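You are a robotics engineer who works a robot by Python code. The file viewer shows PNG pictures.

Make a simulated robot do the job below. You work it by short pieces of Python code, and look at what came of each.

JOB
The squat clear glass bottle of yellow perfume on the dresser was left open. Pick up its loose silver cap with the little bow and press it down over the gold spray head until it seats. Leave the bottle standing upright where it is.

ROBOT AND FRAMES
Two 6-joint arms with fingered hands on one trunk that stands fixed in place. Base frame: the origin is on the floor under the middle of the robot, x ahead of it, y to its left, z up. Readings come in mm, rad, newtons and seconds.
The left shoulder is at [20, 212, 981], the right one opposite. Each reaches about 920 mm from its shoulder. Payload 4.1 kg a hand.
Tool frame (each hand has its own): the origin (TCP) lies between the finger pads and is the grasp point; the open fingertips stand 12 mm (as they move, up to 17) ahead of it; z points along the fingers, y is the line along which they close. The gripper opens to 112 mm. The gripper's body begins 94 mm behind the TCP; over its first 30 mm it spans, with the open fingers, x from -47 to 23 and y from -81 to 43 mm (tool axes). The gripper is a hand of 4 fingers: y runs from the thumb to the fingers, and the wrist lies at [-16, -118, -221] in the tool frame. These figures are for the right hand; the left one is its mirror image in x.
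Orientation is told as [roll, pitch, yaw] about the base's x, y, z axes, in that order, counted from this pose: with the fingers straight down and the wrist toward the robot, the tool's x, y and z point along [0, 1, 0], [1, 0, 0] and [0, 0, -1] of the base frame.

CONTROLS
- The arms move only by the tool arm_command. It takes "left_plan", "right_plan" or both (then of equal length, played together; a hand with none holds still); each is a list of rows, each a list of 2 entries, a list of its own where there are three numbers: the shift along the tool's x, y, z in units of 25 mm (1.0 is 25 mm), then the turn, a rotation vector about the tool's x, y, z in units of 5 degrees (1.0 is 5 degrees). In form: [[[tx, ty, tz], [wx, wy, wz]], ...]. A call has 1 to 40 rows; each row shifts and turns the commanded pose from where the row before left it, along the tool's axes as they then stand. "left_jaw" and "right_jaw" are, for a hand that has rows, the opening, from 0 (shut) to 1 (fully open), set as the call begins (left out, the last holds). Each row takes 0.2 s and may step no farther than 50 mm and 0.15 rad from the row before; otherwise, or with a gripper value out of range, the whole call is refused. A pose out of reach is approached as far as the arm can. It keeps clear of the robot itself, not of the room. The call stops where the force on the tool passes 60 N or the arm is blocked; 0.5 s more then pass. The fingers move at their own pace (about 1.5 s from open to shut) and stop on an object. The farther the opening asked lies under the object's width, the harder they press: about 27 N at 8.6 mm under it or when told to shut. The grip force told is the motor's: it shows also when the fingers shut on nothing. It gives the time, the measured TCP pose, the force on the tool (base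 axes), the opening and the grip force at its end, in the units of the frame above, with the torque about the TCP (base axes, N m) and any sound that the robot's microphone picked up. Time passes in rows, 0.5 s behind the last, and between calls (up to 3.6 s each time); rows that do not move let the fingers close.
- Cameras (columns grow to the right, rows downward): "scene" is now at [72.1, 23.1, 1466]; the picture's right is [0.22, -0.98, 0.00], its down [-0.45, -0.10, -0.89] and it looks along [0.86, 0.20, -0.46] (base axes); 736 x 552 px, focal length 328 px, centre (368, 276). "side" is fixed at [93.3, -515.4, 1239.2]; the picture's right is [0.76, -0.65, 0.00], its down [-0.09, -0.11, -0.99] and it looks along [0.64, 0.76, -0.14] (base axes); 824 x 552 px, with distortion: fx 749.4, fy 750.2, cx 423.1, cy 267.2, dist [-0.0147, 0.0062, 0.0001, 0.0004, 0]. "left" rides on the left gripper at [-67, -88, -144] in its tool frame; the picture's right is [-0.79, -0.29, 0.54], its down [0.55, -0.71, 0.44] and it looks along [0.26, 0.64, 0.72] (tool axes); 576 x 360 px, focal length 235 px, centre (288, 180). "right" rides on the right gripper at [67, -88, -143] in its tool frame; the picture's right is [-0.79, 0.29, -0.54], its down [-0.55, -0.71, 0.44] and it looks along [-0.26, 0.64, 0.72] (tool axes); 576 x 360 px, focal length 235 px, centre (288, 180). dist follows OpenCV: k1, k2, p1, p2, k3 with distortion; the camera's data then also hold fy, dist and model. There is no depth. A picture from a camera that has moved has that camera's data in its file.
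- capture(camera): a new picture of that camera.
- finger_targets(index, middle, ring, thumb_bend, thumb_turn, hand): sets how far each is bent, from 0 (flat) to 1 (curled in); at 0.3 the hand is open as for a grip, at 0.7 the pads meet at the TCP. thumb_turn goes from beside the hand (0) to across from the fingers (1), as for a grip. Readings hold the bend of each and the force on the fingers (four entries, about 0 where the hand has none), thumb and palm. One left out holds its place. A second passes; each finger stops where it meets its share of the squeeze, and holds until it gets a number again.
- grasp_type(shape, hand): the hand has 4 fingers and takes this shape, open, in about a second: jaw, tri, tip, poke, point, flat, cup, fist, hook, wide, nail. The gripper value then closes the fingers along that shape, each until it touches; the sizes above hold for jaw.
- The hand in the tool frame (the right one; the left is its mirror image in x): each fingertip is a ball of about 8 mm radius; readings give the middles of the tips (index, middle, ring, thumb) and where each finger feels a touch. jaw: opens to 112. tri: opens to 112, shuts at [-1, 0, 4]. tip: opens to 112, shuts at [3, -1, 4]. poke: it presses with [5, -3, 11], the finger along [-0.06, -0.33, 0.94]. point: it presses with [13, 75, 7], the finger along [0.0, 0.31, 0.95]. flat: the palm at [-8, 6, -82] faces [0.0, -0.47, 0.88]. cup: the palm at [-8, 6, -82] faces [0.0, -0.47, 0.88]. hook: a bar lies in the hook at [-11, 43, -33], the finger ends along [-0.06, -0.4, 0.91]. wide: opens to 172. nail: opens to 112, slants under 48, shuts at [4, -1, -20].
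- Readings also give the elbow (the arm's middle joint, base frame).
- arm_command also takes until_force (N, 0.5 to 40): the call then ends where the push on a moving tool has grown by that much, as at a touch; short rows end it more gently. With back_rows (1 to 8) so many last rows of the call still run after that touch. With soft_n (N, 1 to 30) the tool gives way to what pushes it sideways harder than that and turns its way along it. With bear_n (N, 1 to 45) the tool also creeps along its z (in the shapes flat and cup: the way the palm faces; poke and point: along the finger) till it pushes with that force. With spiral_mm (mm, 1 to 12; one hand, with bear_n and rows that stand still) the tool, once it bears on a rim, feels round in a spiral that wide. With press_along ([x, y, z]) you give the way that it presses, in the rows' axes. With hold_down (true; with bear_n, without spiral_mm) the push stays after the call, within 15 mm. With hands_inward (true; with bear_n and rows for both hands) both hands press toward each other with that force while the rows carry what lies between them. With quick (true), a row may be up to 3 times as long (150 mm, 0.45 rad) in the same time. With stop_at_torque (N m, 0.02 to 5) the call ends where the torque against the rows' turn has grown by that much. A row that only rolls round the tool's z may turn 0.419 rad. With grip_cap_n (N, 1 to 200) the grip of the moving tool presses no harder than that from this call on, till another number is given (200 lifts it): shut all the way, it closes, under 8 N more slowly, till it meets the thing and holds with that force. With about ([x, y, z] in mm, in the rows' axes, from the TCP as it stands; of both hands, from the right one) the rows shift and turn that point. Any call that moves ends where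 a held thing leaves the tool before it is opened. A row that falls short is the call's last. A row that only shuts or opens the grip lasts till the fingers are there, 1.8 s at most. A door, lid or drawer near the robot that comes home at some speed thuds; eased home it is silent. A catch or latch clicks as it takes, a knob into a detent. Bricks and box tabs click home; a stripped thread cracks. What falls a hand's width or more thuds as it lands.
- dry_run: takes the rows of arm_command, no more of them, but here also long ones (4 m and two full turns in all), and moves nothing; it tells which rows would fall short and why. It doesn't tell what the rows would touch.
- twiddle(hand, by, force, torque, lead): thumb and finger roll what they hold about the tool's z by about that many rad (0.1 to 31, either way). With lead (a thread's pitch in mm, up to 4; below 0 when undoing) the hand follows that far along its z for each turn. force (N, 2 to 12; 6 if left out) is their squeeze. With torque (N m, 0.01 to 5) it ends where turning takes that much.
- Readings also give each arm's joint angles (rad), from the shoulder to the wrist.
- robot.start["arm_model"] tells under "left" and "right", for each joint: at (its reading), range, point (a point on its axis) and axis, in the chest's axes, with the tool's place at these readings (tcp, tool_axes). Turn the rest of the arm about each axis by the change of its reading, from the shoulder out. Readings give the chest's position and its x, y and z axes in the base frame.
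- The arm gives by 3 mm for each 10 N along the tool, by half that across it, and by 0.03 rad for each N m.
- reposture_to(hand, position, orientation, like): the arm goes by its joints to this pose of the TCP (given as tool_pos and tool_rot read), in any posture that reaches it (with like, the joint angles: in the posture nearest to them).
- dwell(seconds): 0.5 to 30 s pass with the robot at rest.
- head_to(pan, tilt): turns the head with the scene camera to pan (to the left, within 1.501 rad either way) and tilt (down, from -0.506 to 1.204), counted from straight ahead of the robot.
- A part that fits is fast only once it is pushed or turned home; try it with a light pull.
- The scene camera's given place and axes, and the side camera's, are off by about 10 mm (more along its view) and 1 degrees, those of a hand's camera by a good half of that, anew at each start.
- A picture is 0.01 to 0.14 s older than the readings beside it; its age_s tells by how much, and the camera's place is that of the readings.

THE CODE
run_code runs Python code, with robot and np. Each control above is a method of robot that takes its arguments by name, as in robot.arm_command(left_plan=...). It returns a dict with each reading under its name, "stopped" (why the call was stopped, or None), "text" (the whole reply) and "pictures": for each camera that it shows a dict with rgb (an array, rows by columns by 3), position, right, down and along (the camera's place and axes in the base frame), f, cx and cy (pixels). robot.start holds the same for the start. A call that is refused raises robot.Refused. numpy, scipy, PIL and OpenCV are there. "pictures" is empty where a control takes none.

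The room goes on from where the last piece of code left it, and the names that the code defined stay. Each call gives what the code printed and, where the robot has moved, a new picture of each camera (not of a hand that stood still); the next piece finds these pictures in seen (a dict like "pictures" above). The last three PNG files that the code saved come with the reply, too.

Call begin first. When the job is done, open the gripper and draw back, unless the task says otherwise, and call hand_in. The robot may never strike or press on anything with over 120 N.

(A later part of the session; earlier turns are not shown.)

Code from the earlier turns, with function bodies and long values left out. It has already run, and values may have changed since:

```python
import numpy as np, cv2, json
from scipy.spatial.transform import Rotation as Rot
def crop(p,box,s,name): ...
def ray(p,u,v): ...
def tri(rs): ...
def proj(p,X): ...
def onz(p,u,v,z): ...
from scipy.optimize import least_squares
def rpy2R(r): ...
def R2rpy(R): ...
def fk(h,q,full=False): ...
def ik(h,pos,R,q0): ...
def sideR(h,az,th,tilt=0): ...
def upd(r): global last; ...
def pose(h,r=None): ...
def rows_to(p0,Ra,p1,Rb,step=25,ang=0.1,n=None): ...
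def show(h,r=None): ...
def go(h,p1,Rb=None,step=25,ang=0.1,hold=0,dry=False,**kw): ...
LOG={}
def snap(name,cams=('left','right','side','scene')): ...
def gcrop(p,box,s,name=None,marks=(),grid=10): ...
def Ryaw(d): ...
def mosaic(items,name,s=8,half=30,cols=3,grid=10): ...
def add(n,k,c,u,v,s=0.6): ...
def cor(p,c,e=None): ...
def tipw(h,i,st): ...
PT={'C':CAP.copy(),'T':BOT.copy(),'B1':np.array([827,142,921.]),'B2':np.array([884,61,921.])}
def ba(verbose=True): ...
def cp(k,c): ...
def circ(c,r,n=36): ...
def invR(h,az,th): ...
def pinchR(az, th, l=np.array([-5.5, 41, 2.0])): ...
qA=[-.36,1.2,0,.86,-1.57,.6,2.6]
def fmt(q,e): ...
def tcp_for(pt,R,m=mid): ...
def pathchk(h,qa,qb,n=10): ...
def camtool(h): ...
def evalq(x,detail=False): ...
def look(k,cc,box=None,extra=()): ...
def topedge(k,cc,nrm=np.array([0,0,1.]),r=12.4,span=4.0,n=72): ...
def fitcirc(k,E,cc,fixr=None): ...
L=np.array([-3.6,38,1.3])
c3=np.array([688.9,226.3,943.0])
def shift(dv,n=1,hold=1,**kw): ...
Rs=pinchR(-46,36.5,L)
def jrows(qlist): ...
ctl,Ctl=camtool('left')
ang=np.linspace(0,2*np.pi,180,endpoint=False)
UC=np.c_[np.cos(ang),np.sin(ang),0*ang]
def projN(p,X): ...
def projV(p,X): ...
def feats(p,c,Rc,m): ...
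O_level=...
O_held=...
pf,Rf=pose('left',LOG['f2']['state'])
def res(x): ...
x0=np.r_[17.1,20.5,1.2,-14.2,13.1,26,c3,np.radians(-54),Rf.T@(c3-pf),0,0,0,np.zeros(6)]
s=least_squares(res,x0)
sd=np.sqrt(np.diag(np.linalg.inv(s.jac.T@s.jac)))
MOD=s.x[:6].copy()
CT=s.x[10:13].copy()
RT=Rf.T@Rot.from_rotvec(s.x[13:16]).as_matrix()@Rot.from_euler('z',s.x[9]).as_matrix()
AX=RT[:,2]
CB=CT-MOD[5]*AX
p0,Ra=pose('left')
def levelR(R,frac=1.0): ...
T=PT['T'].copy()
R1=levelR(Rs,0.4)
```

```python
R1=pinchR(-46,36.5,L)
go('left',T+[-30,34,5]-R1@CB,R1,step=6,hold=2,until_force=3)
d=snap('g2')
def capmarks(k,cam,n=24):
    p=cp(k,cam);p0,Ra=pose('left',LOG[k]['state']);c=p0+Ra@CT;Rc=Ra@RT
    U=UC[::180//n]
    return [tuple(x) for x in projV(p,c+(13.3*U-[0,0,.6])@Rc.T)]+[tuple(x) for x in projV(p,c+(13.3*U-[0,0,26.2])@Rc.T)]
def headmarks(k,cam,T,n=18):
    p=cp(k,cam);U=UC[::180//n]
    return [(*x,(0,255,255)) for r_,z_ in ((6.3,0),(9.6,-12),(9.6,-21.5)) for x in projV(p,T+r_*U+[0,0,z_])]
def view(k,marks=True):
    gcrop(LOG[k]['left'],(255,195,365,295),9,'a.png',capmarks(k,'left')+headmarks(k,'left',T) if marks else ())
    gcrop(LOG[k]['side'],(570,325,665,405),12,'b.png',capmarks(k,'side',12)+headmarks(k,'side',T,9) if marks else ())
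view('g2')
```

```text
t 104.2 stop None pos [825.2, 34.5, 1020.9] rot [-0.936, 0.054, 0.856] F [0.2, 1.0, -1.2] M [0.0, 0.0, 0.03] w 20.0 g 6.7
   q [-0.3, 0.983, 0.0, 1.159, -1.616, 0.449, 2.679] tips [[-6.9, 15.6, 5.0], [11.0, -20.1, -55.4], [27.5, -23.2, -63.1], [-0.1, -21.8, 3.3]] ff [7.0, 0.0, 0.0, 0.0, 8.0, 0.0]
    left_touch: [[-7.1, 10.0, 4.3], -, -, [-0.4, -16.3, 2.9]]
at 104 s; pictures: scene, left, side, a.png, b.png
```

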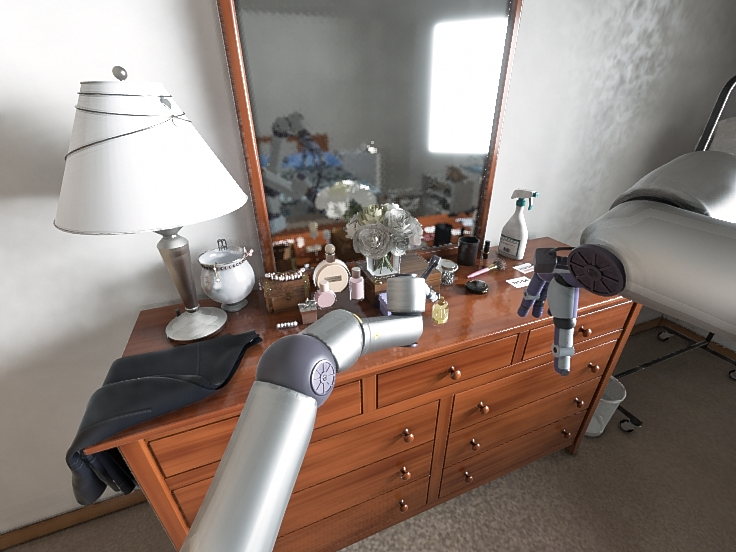

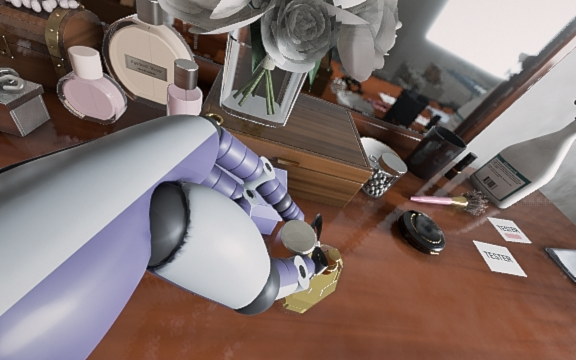

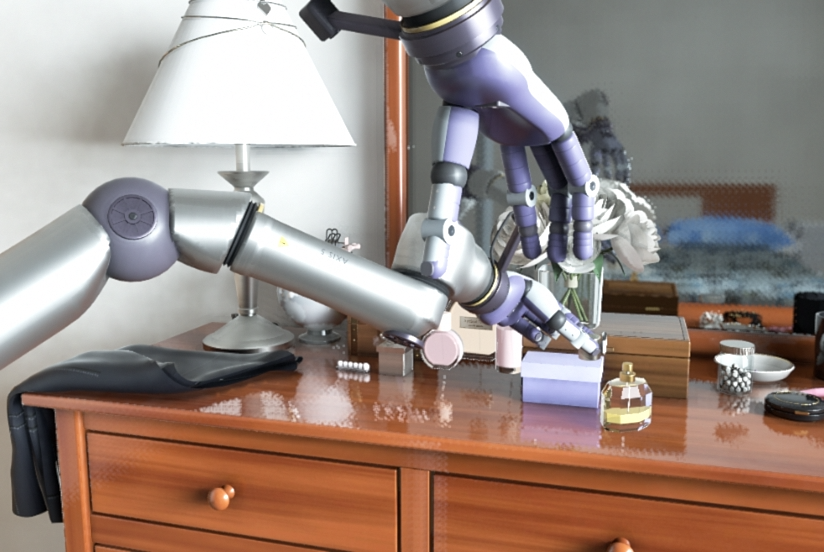

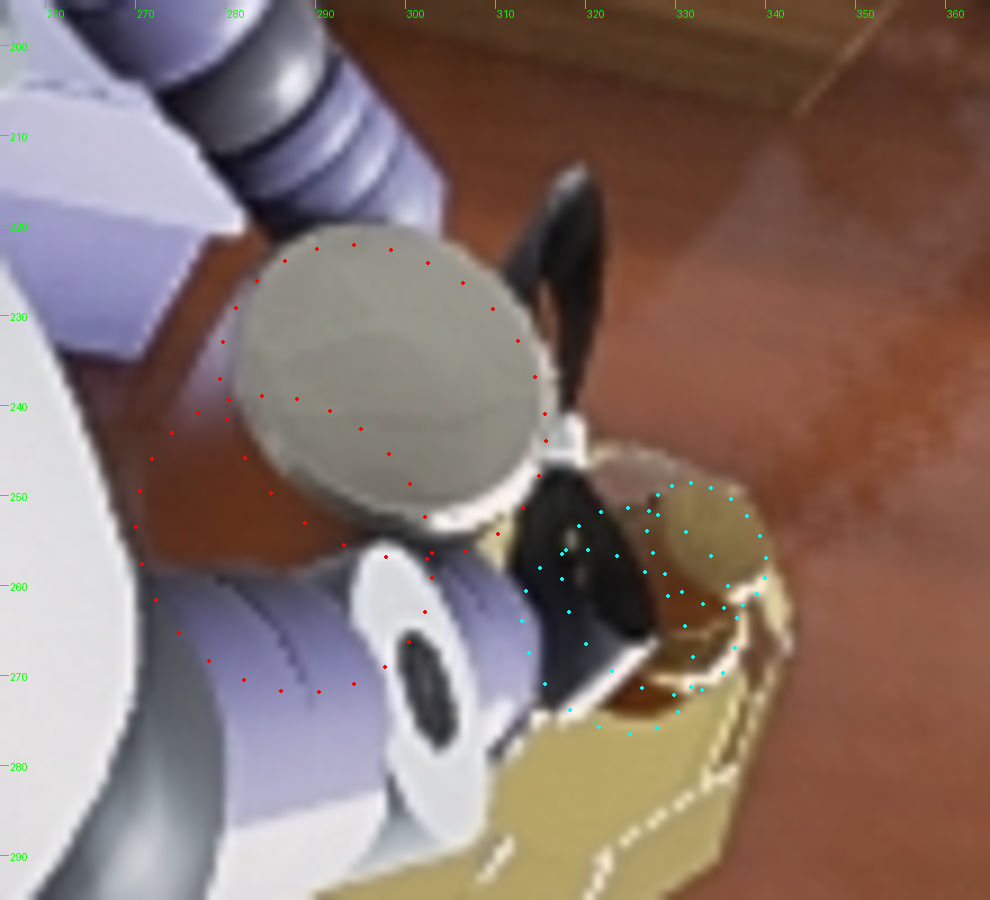

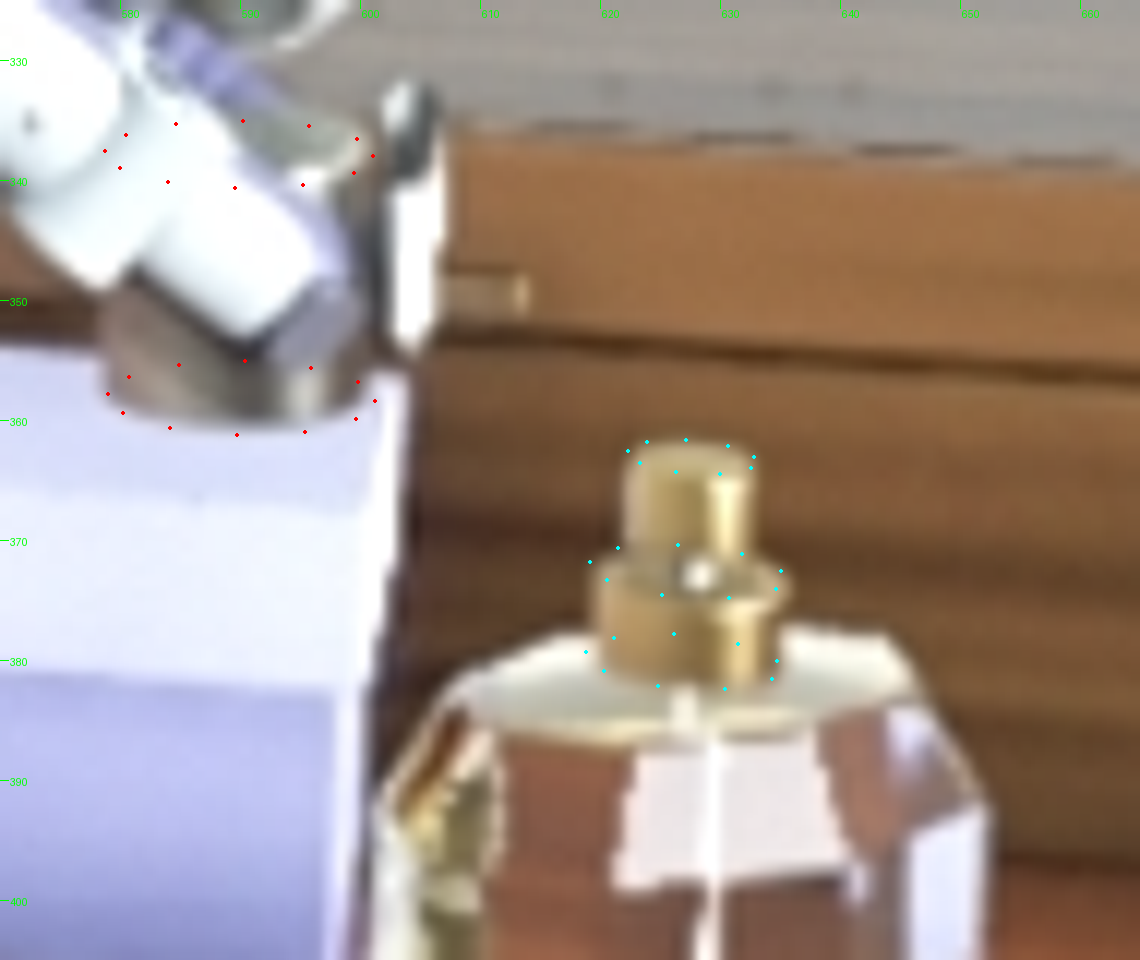

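```python
def camRM(k):
    p=cp(k,'left');return p['position'],np.c_[p['right'],p['down'],p['along']]
o,M=camRM('g1');p0,Ra=pose('left',LOG['g1']['state'])
CTc=M.T@(p0+Ra@CT-o);RTc=M.T@Ra@RT
def capw(k):
    o,M=camRM(k);return o+M@CTc,M@RTc
def capmarks(k,cam,n=24):
    p=cp(k,cam);c,Rc=capw(k);U=UC[::180//n]
    return [tuple(x) for x in projV(p,c+(13.4*U-[0,0,.6])@Rc.T)]+[tuple(x) for x in projV(p,c+(13.4*U-[0,0,26.2])@Rc.T)]
c,Rc=capw('g2');F=feats(cp('g2','side'),c,Rc,MOD);print(c,Rc[:,2],{k:round(v,1) for k,v in F.items()})
offs=np.array([(578.3+600.7)/2-(F['bl']+F['br'])/2,360.7-F['bb']]);print('side offset',offs)
Tg,e=tri([ray(cp('g2','left'),334.5,255.0),ray(cp('g2','side'),627.45-offs[0],363.2-offs[1])]);print(Tg,e,T)
cb=c-MOD[5]*Rc[:,2];print('delta',Tg-cb,'by BA',T-cb)
mosaic([(LOG['g2']['left'],(331,260),headmarks('g2','left',Tg)),(LOG['d2']['left'],(283,238),headmarks('d2','left',T))],'a.png',s=16,half=20,cols=2,grid=5)
```

```text
[ 828.816   29.708 1029.088] [-0.043  0.017  0.999] {'W1u': np.float64(605.8), 'W1v': np.float64(332.2), 'W2u': np.float64(605.4), 'W2v': np.float64(340.8), 'W3u': np.float64(605.4), 'W3v': np.float64(353.8), 'tl': np.float64(579.6), 'tr': np.float64(602.4), 'tt': np.float64(334.9), 'tb': np.float64(340.6), 'bl': np.float64(579.7), 'br': np.float64(602.4), 'bb': np.float64(361.3)}
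side offset [-1.591 -0.568]
[861.228  -4.26  997.192] [0.0, 0.0] [859.297  -3.547 998.249]
delta [ 31.281 -33.512  -5.602] by BA [ 29.35  -32.799  -4.545]
at 104 s; pictures: a.png
```

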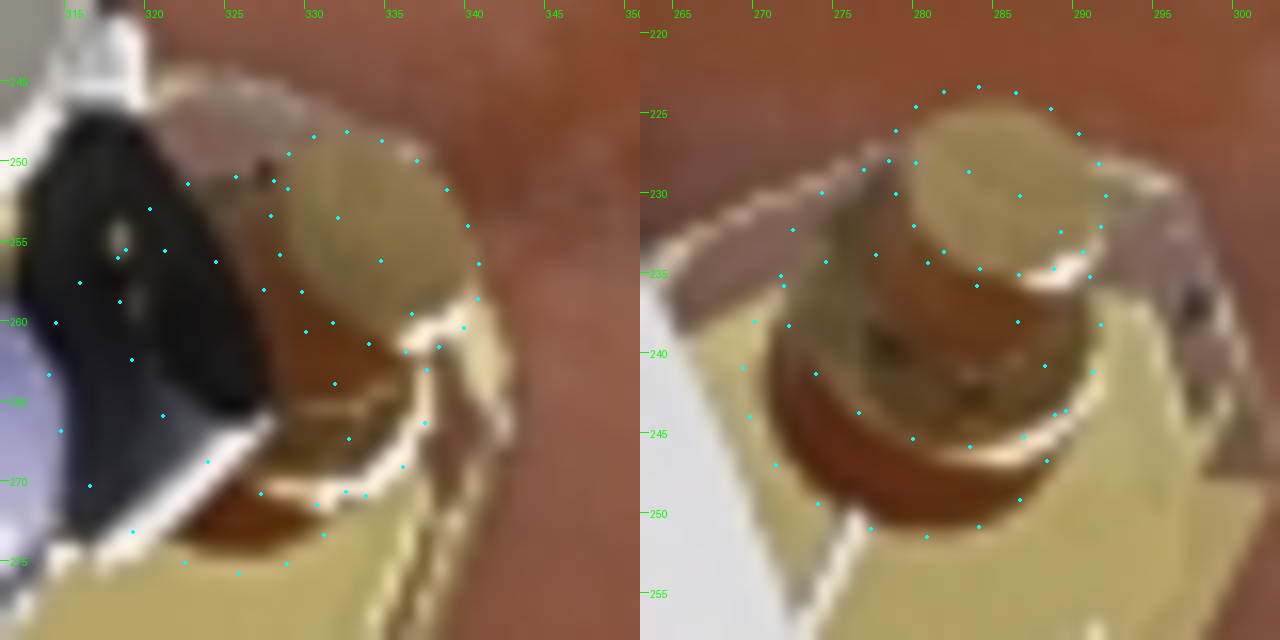

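```python
shift([31.2,-33.5,-1.0],n=10,hold=2,until_force=2.5)
d=snap('g3');view('g3')
c,Rc=capw('g3');print(c-MOD[5]*Rc[:,2],Rc[:,2])
gcrop(d['side'],(600,330,655,395),16,'c.png',grid=5)
```

```text
t 106.8 stop None pos [857.3, 1.5, 1020.6] rot [-0.935, 0.055, 0.858] F [-0.1, 0.2, -0.4] M [-0.02, 0.03, 0.01] w 20.0 g 6.9
   q [-0.375, 1.223, 0.0, 0.658, -1.141, 0.569, 2.178] tips [[-6.9, 15.6, 5.0], [11.0, -20.1, -55.4], [27.5, -23.2, -63.1], [-0.1, -21.8, 3.3]] ff [6.9, 0.0, 0.0, 0.0, 7.8, 0.1]
    left_touch: [[-7.3, 10.8, 4.1], -, -, [-0.3, -16.0, 3.8]]
[ 860.071   -3.798 1001.577] [-0.042  0.017  0.999]
at 107 s; pictures: scene, left, side, a.png, b.png, c.png
```

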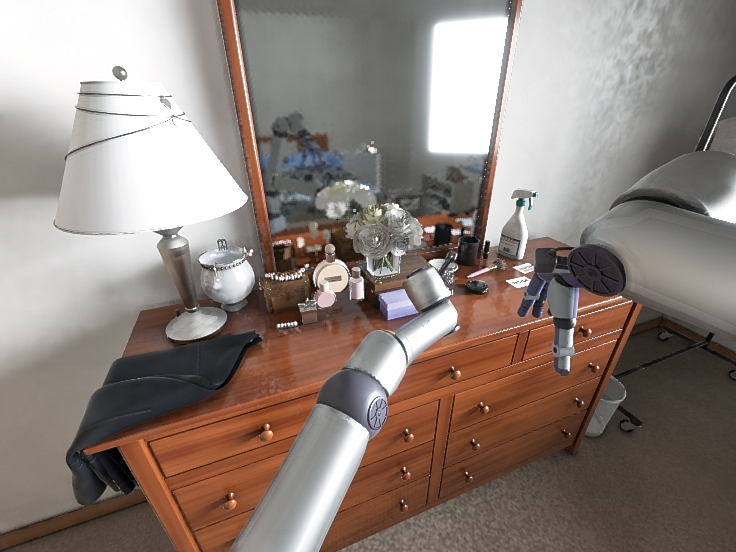

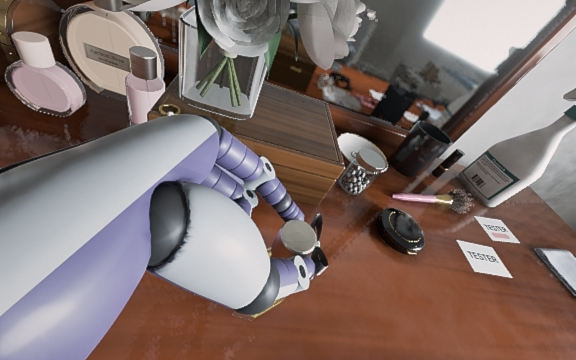

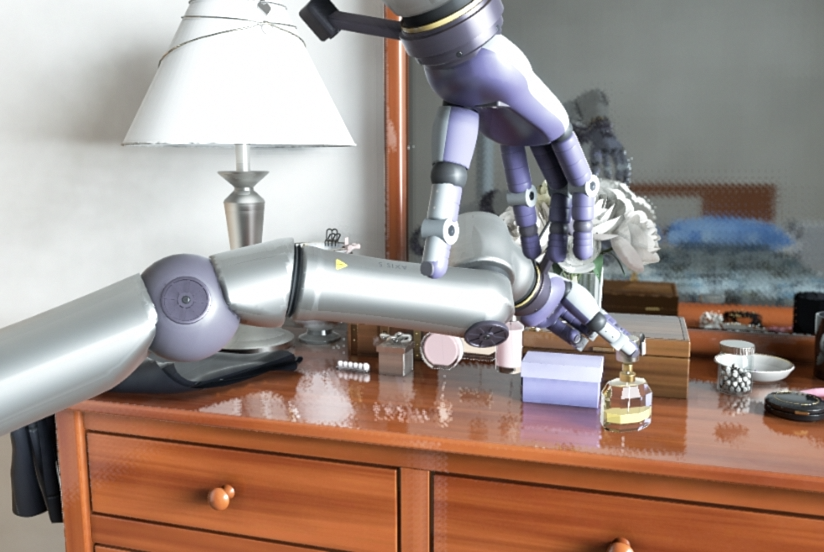

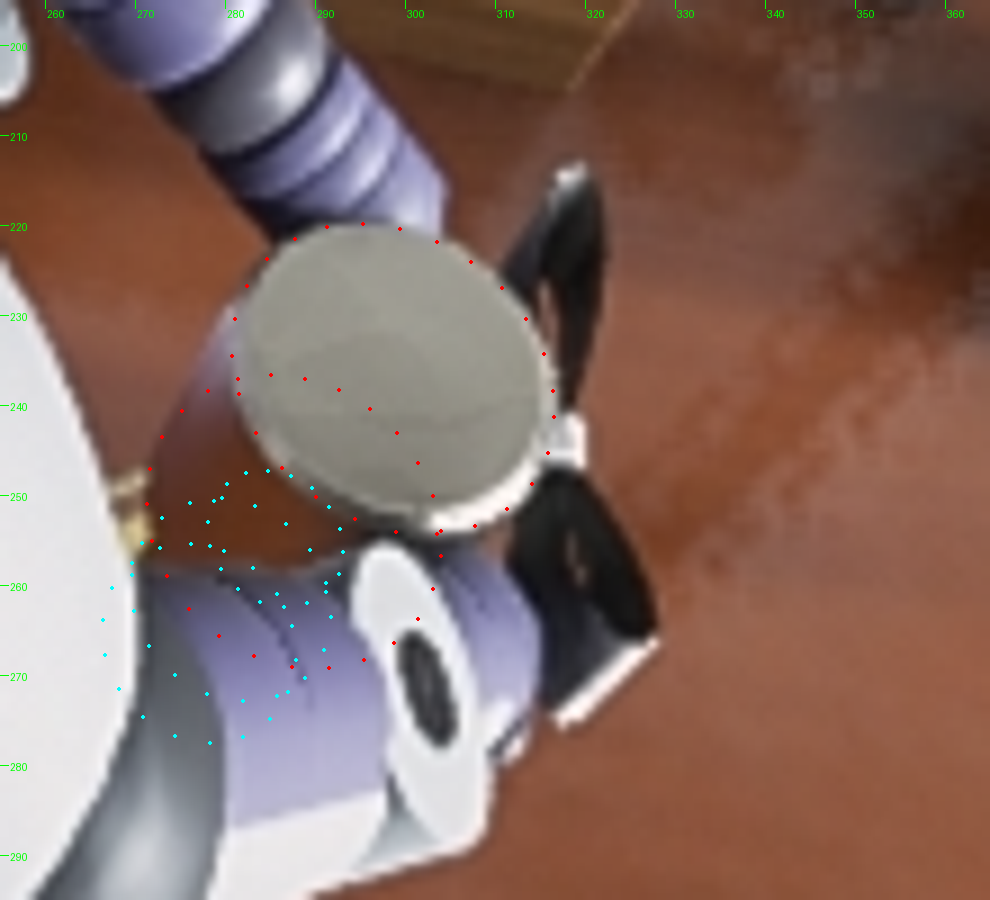

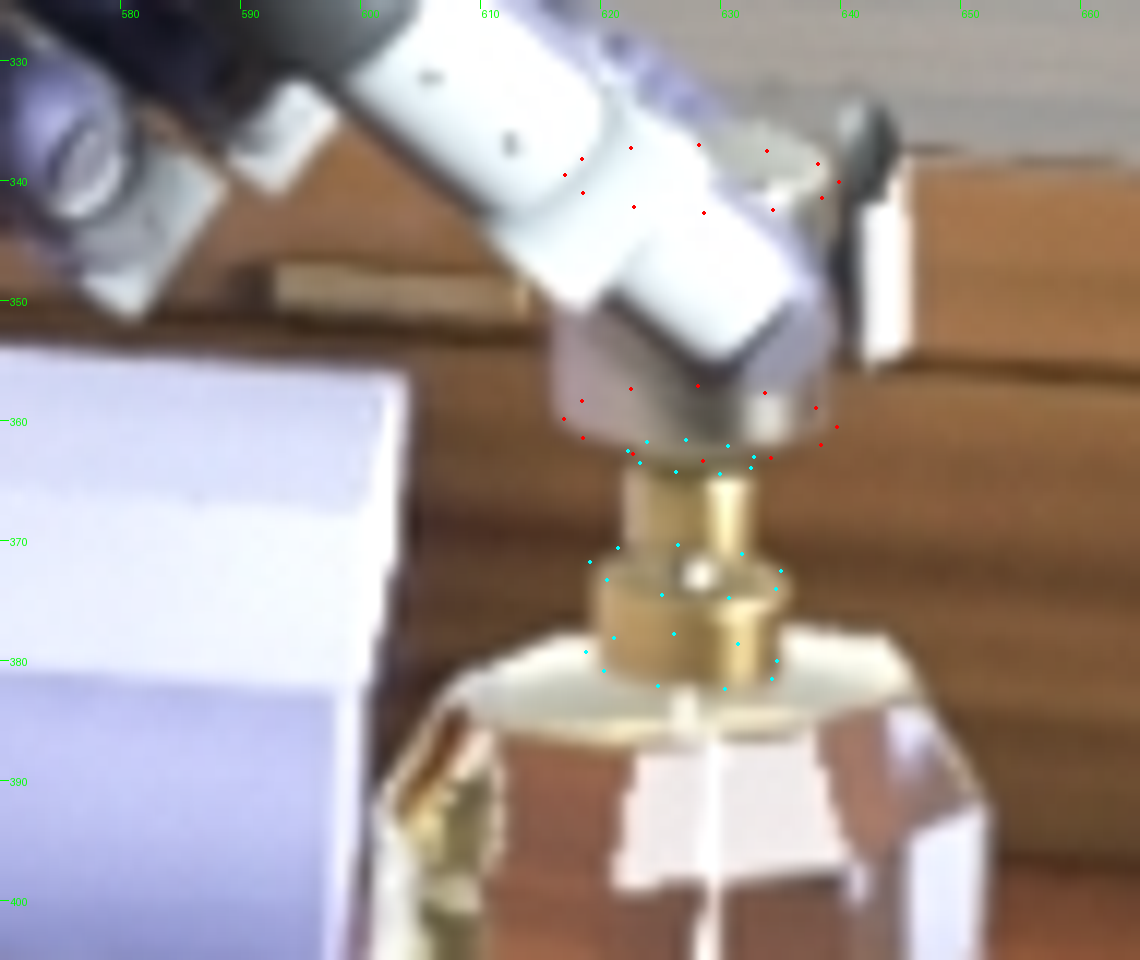

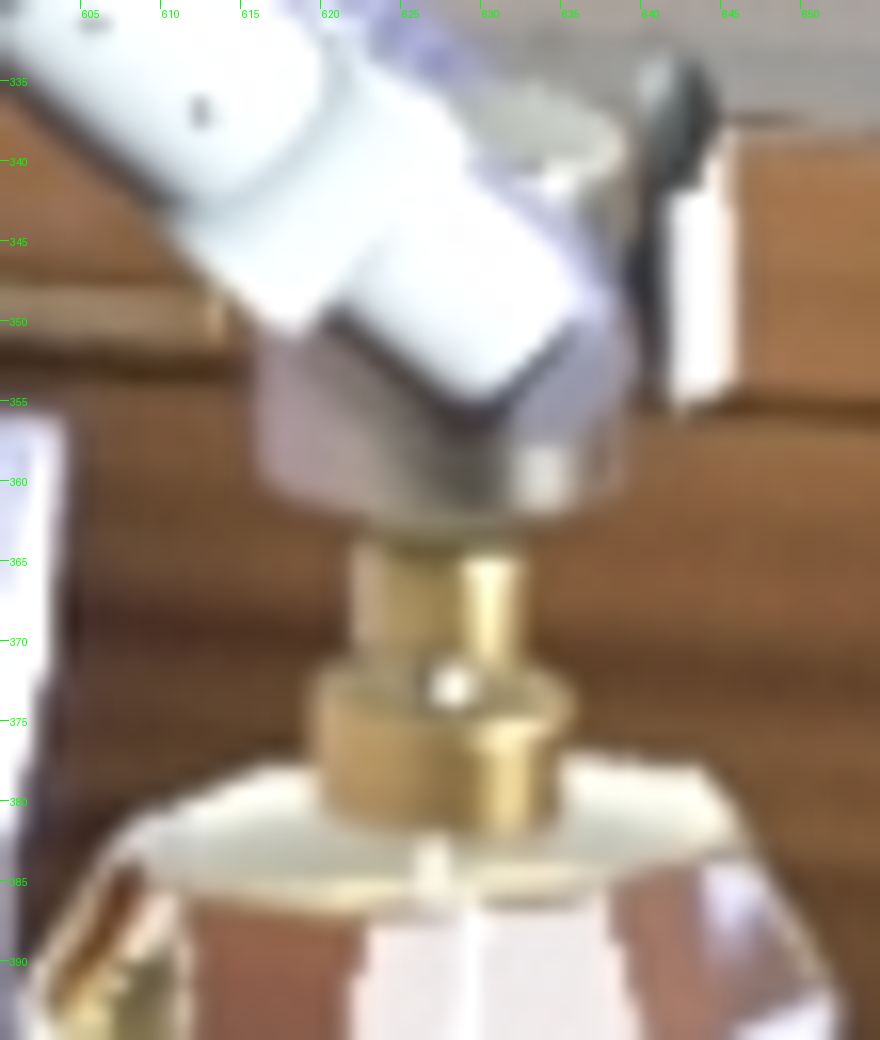

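```python
r=upd(robot.dwell(seconds=0.6));print([l for l in r['text'].split('\n') if 'left_mean' in l])
shift([0,0,-13],n=13,hold=0,until_force=2.0)
d=snap('g4');view('g4',False)
c,Rc=capw('g4');print(c-MOD[5]*Rc[:,2],Rc[:,2])
gcrop(d['side'],(600,335,655,400),16,'b.png',grid=5)
```

```text
['left_mean force: [0.08, -0.09, -0.64]']
t 110.3 stop None pos [857.3, 1.8, 1006.3] rot [-0.936, 0.054, 0.857] F [-0.4, 0.0, 0.1] M [0.0, 0.0, -0.06] w 20.7 g 6.5
   q [-0.36, 1.21, 0.0, 0.735, -1.236, 0.532, 2.281] tips [[-6.9, 15.6, 5.0], [11.0, -20.1, -55.4], [27.5, -23.2, -63.1], [-1.1, -22.0, 2.8]] ff [6.8, 0.0, 0.0, 0.0, 7.9, 0.1]
    left_touch: [[-7.2, 11.1, 4.4], -, -, [-1.4, -17.2, 4.3]]
[859.952  -3.646 990.305] [-0.043  0.018  0.999]
at 110 s; pictures: scene, left, side, a.png, b.png
```

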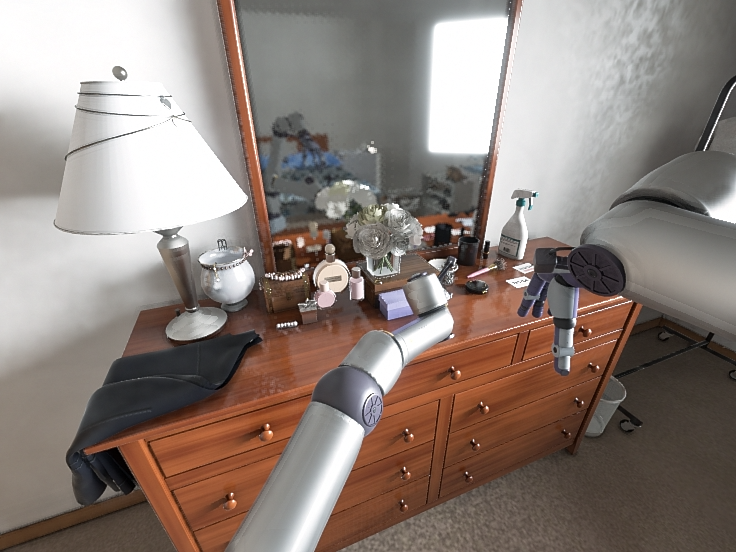

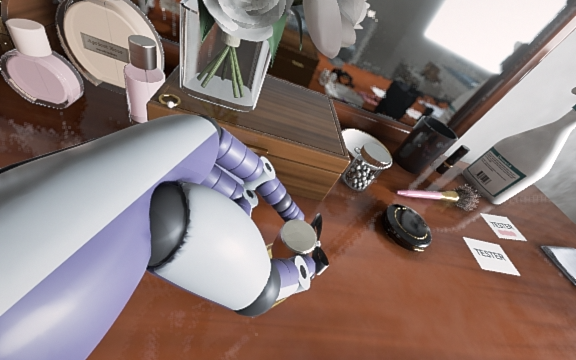

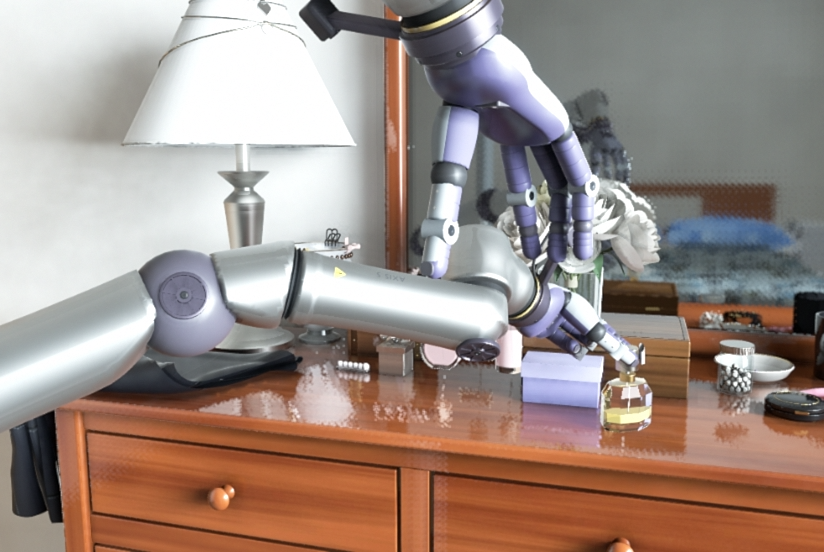

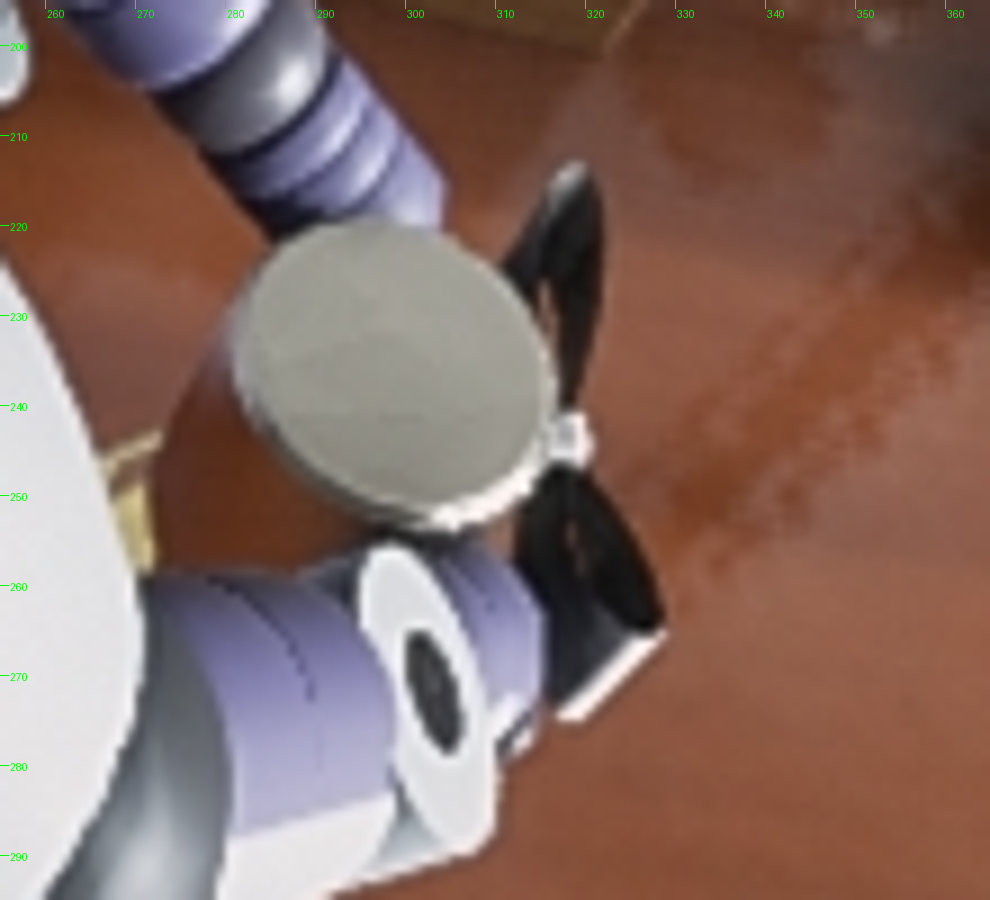

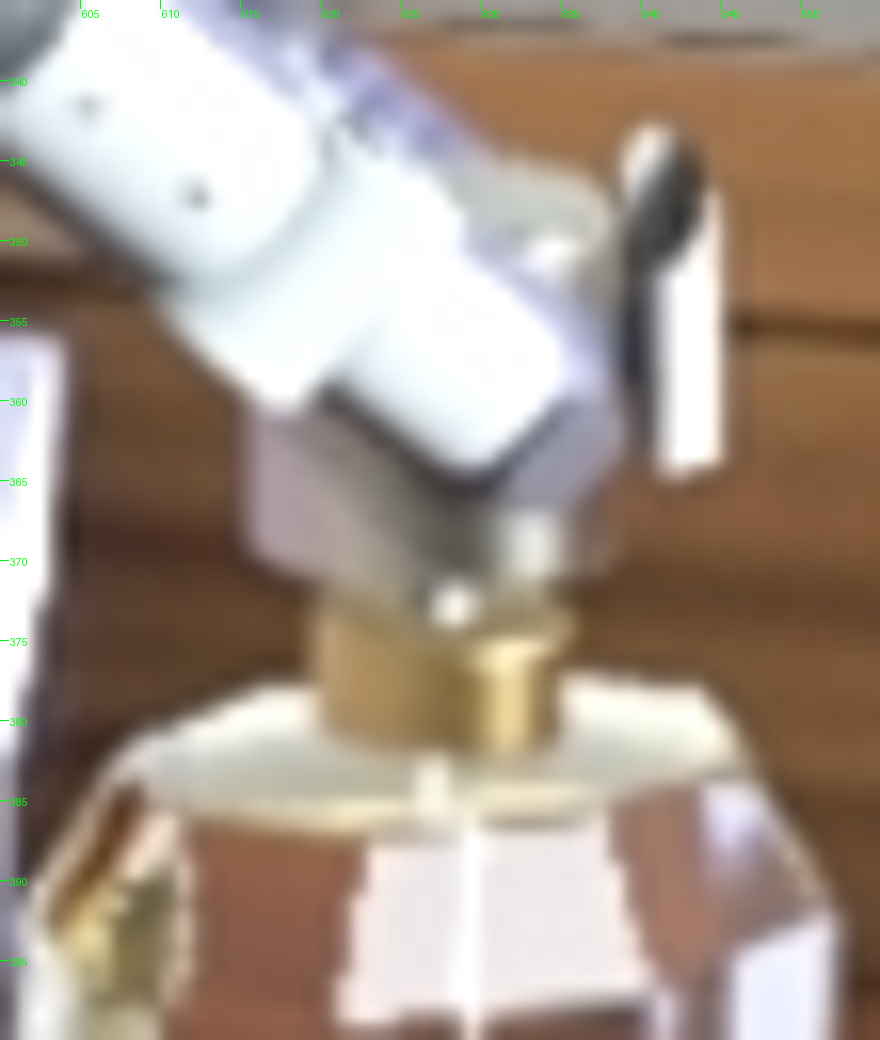

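```python
def meanF(s=1.0):
    r=upd(robot.dwell(seconds=s));print('   mean',r.get('left_mean force'),'pos',r['left_tool_pos'],'ff',r['left_finger forces']);return r
meanF(1.5)
shift([0,0,-3],n=4,hold=0,until_force=2.5);meanF(1.5)
d=snap('g5');view('g5',False)
gcrop(d['side'],(600,335,655,400),16,'b.png',grid=5)
```

```text
mean [0.14, 0.26, -0.14] pos [857.3, 1.8, 1006.2] ff [6.9, 0.1, 0.0, 0.1, 7.9, 0.0]
t 112.8 stop None pos [857.7, 2.5, 1005.6] rot [-0.934, 0.054, 0.858] F [-0.6, 0.1, 0.4] M [-0.04, 0.02, 0.01] w 20.7 g 7.2
   q [-0.356, 1.21, 0.0, 0.745, -1.251, 0.525, 2.299] tips [[-6.9, 15.6, 5.0], [11.0, -20.1, -55.4], [27.5, -23.2, -63.1], [-1.1, -22.0, 2.8]] ff [6.9, 0.1, 0.0, 0.0, 7.9, 0.0]
    left_touch: [[-7.3, 11.0, 3.9], -, -, [-0.2, -17.0, 3.9]]
   mean [0.04, 0.1, 0.0] pos [856.9, 3.2, 1003.4] ff [6.8, 0.0, 0.1, 0.1, 7.7, 0.0]
at 114 s; pictures: scene, left, side, a.png, b.png
```

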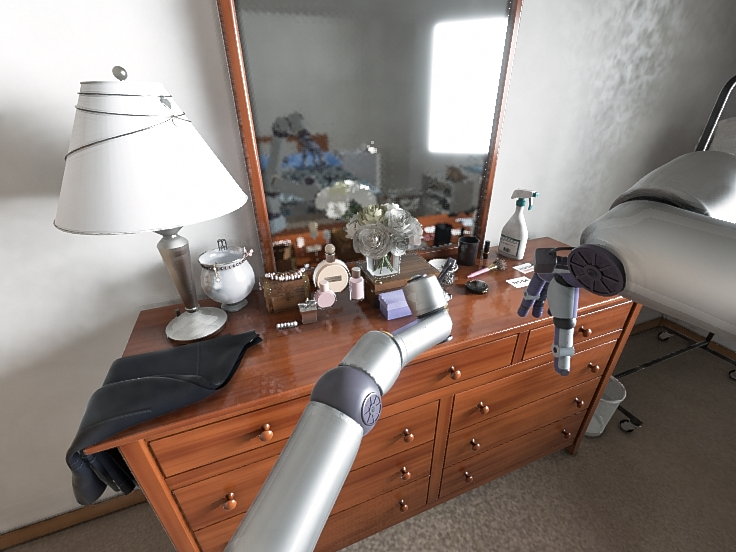

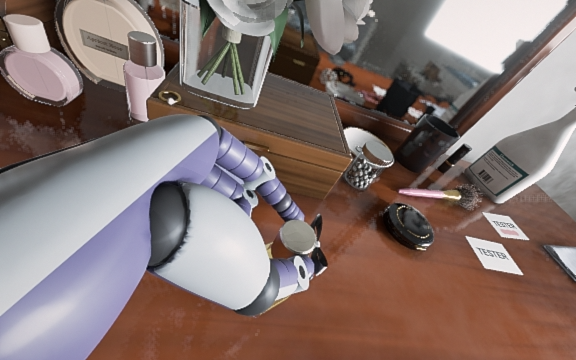

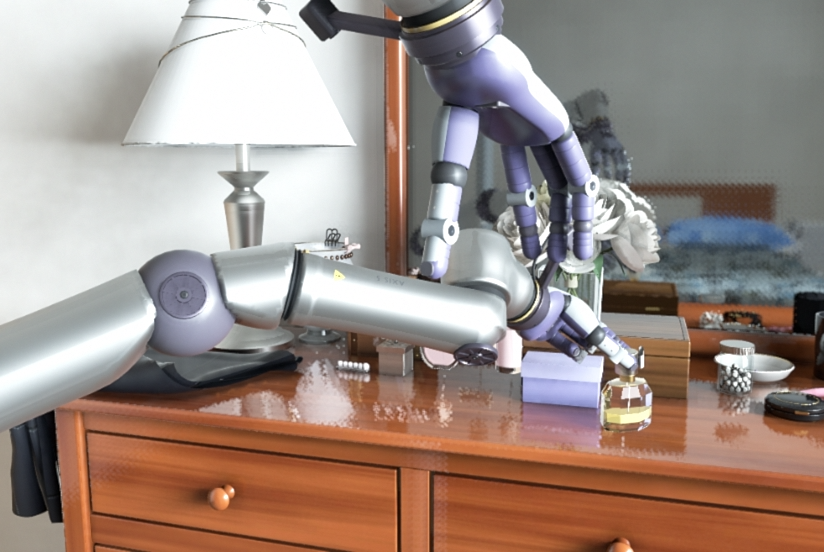

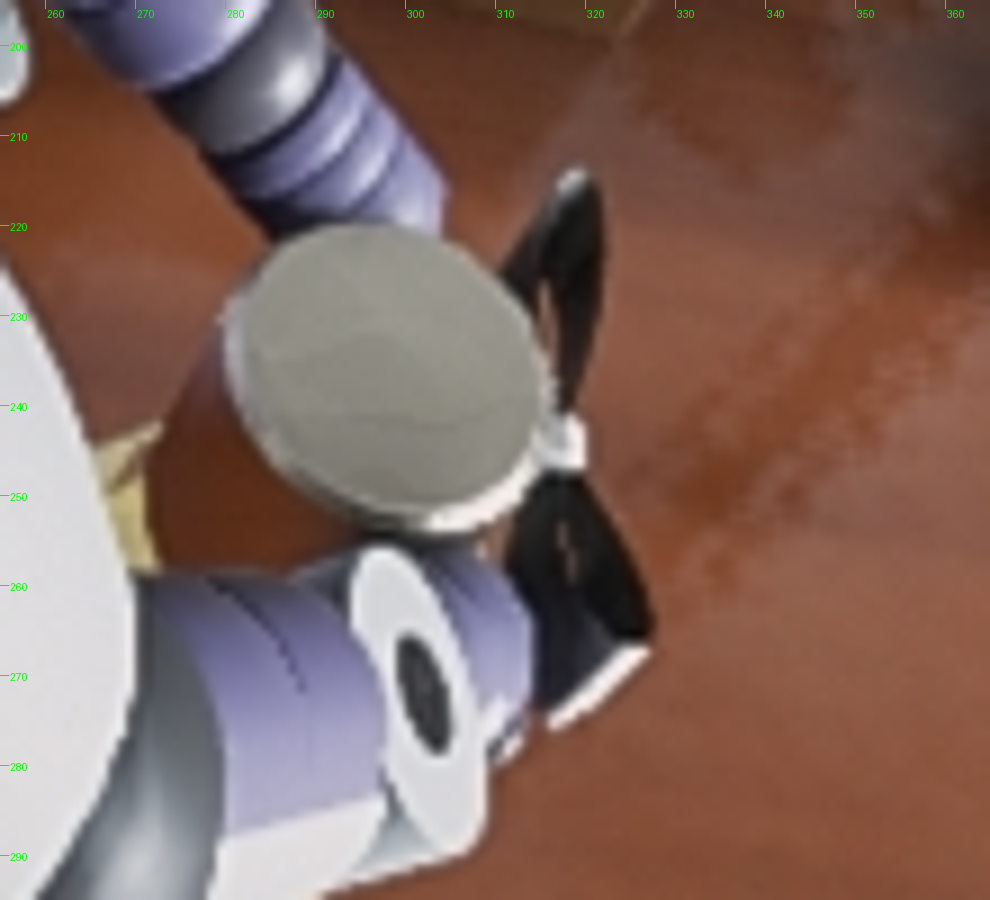

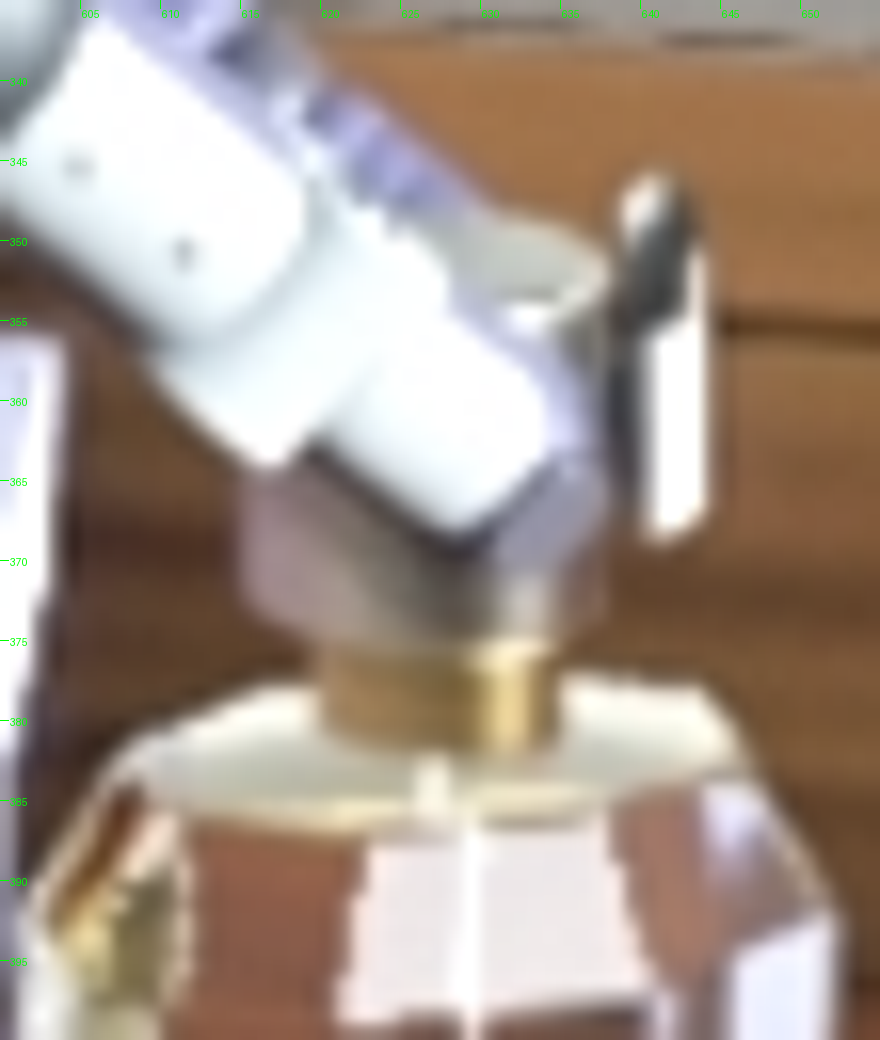

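```python
shift([0.35,-0.55,0],n=1,hold=1)
shift([0,0,-7],n=10,hold=0,until_force=3.0);meanF(1.0)
d=snap('g6');view('g6',False)
gcrop(d['side'],(600,335,655,400),16,'b.png',grid=5)
```

```text
t 114.8 stop None pos [856.9, 3.2, 1003.4] rot [-0.934, 0.054, 0.858] F [-0.2, -0.1, -0.8] M [0.01, 0.0, -0.01] w 20.1 g 7.1
   q [-0.356, 1.208, 0.0, 0.752, -1.26, 0.524, 2.307] tips [[-6.9, 15.6, 5.0], [11.0, -20.1, -55.4], [27.5, -23.2, -63.1], [-0.4, -20.4, 2.7]] ff [6.7, 0.0, 0.0, 0.1, 7.8, 0.0]
    left_touch: [[-7.5, 9.8, 4.1], -, -, [0.1, -15.9, 3.8]]
t 116.7 stop stopped in row 7 (left hand): the force on the tool changed by as much as was asked; the commanded pose now lies on the row's line, as far along as the tool got pos [857.0, 2.0, 1002.4] rot [-0.934, 0.057, 0.856] F [-0.2, 0.3, 1.5] M [0.02, 0.03, -0.04] w 20.1 g 7.2
   q [-0.354, 1.208, 0.0, 0.759, -1.271, 0.52, 2.32] tips [[-6.9, 15.6, 5.0], [11.0, -20.1, -55.4], [27.5, -23.2, -63.1], [-0.4, -20.4, 2.7]] ff [7.3, 0.0, 0.1, 0.0, 8.5, 0.0]
    left_touch: [[-6.8, 11.4, 3.9], -, -, [-0.9, -16.7, 3.6]]
   mean [0.22, 0.37, 1.55] pos [856.9, 2.0, 1002.4] ff [7.3, 0.0, 0.0, 0.0, 8.5, 0.0]
at 118 s; pictures: scene, side, a.png, b.png
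```

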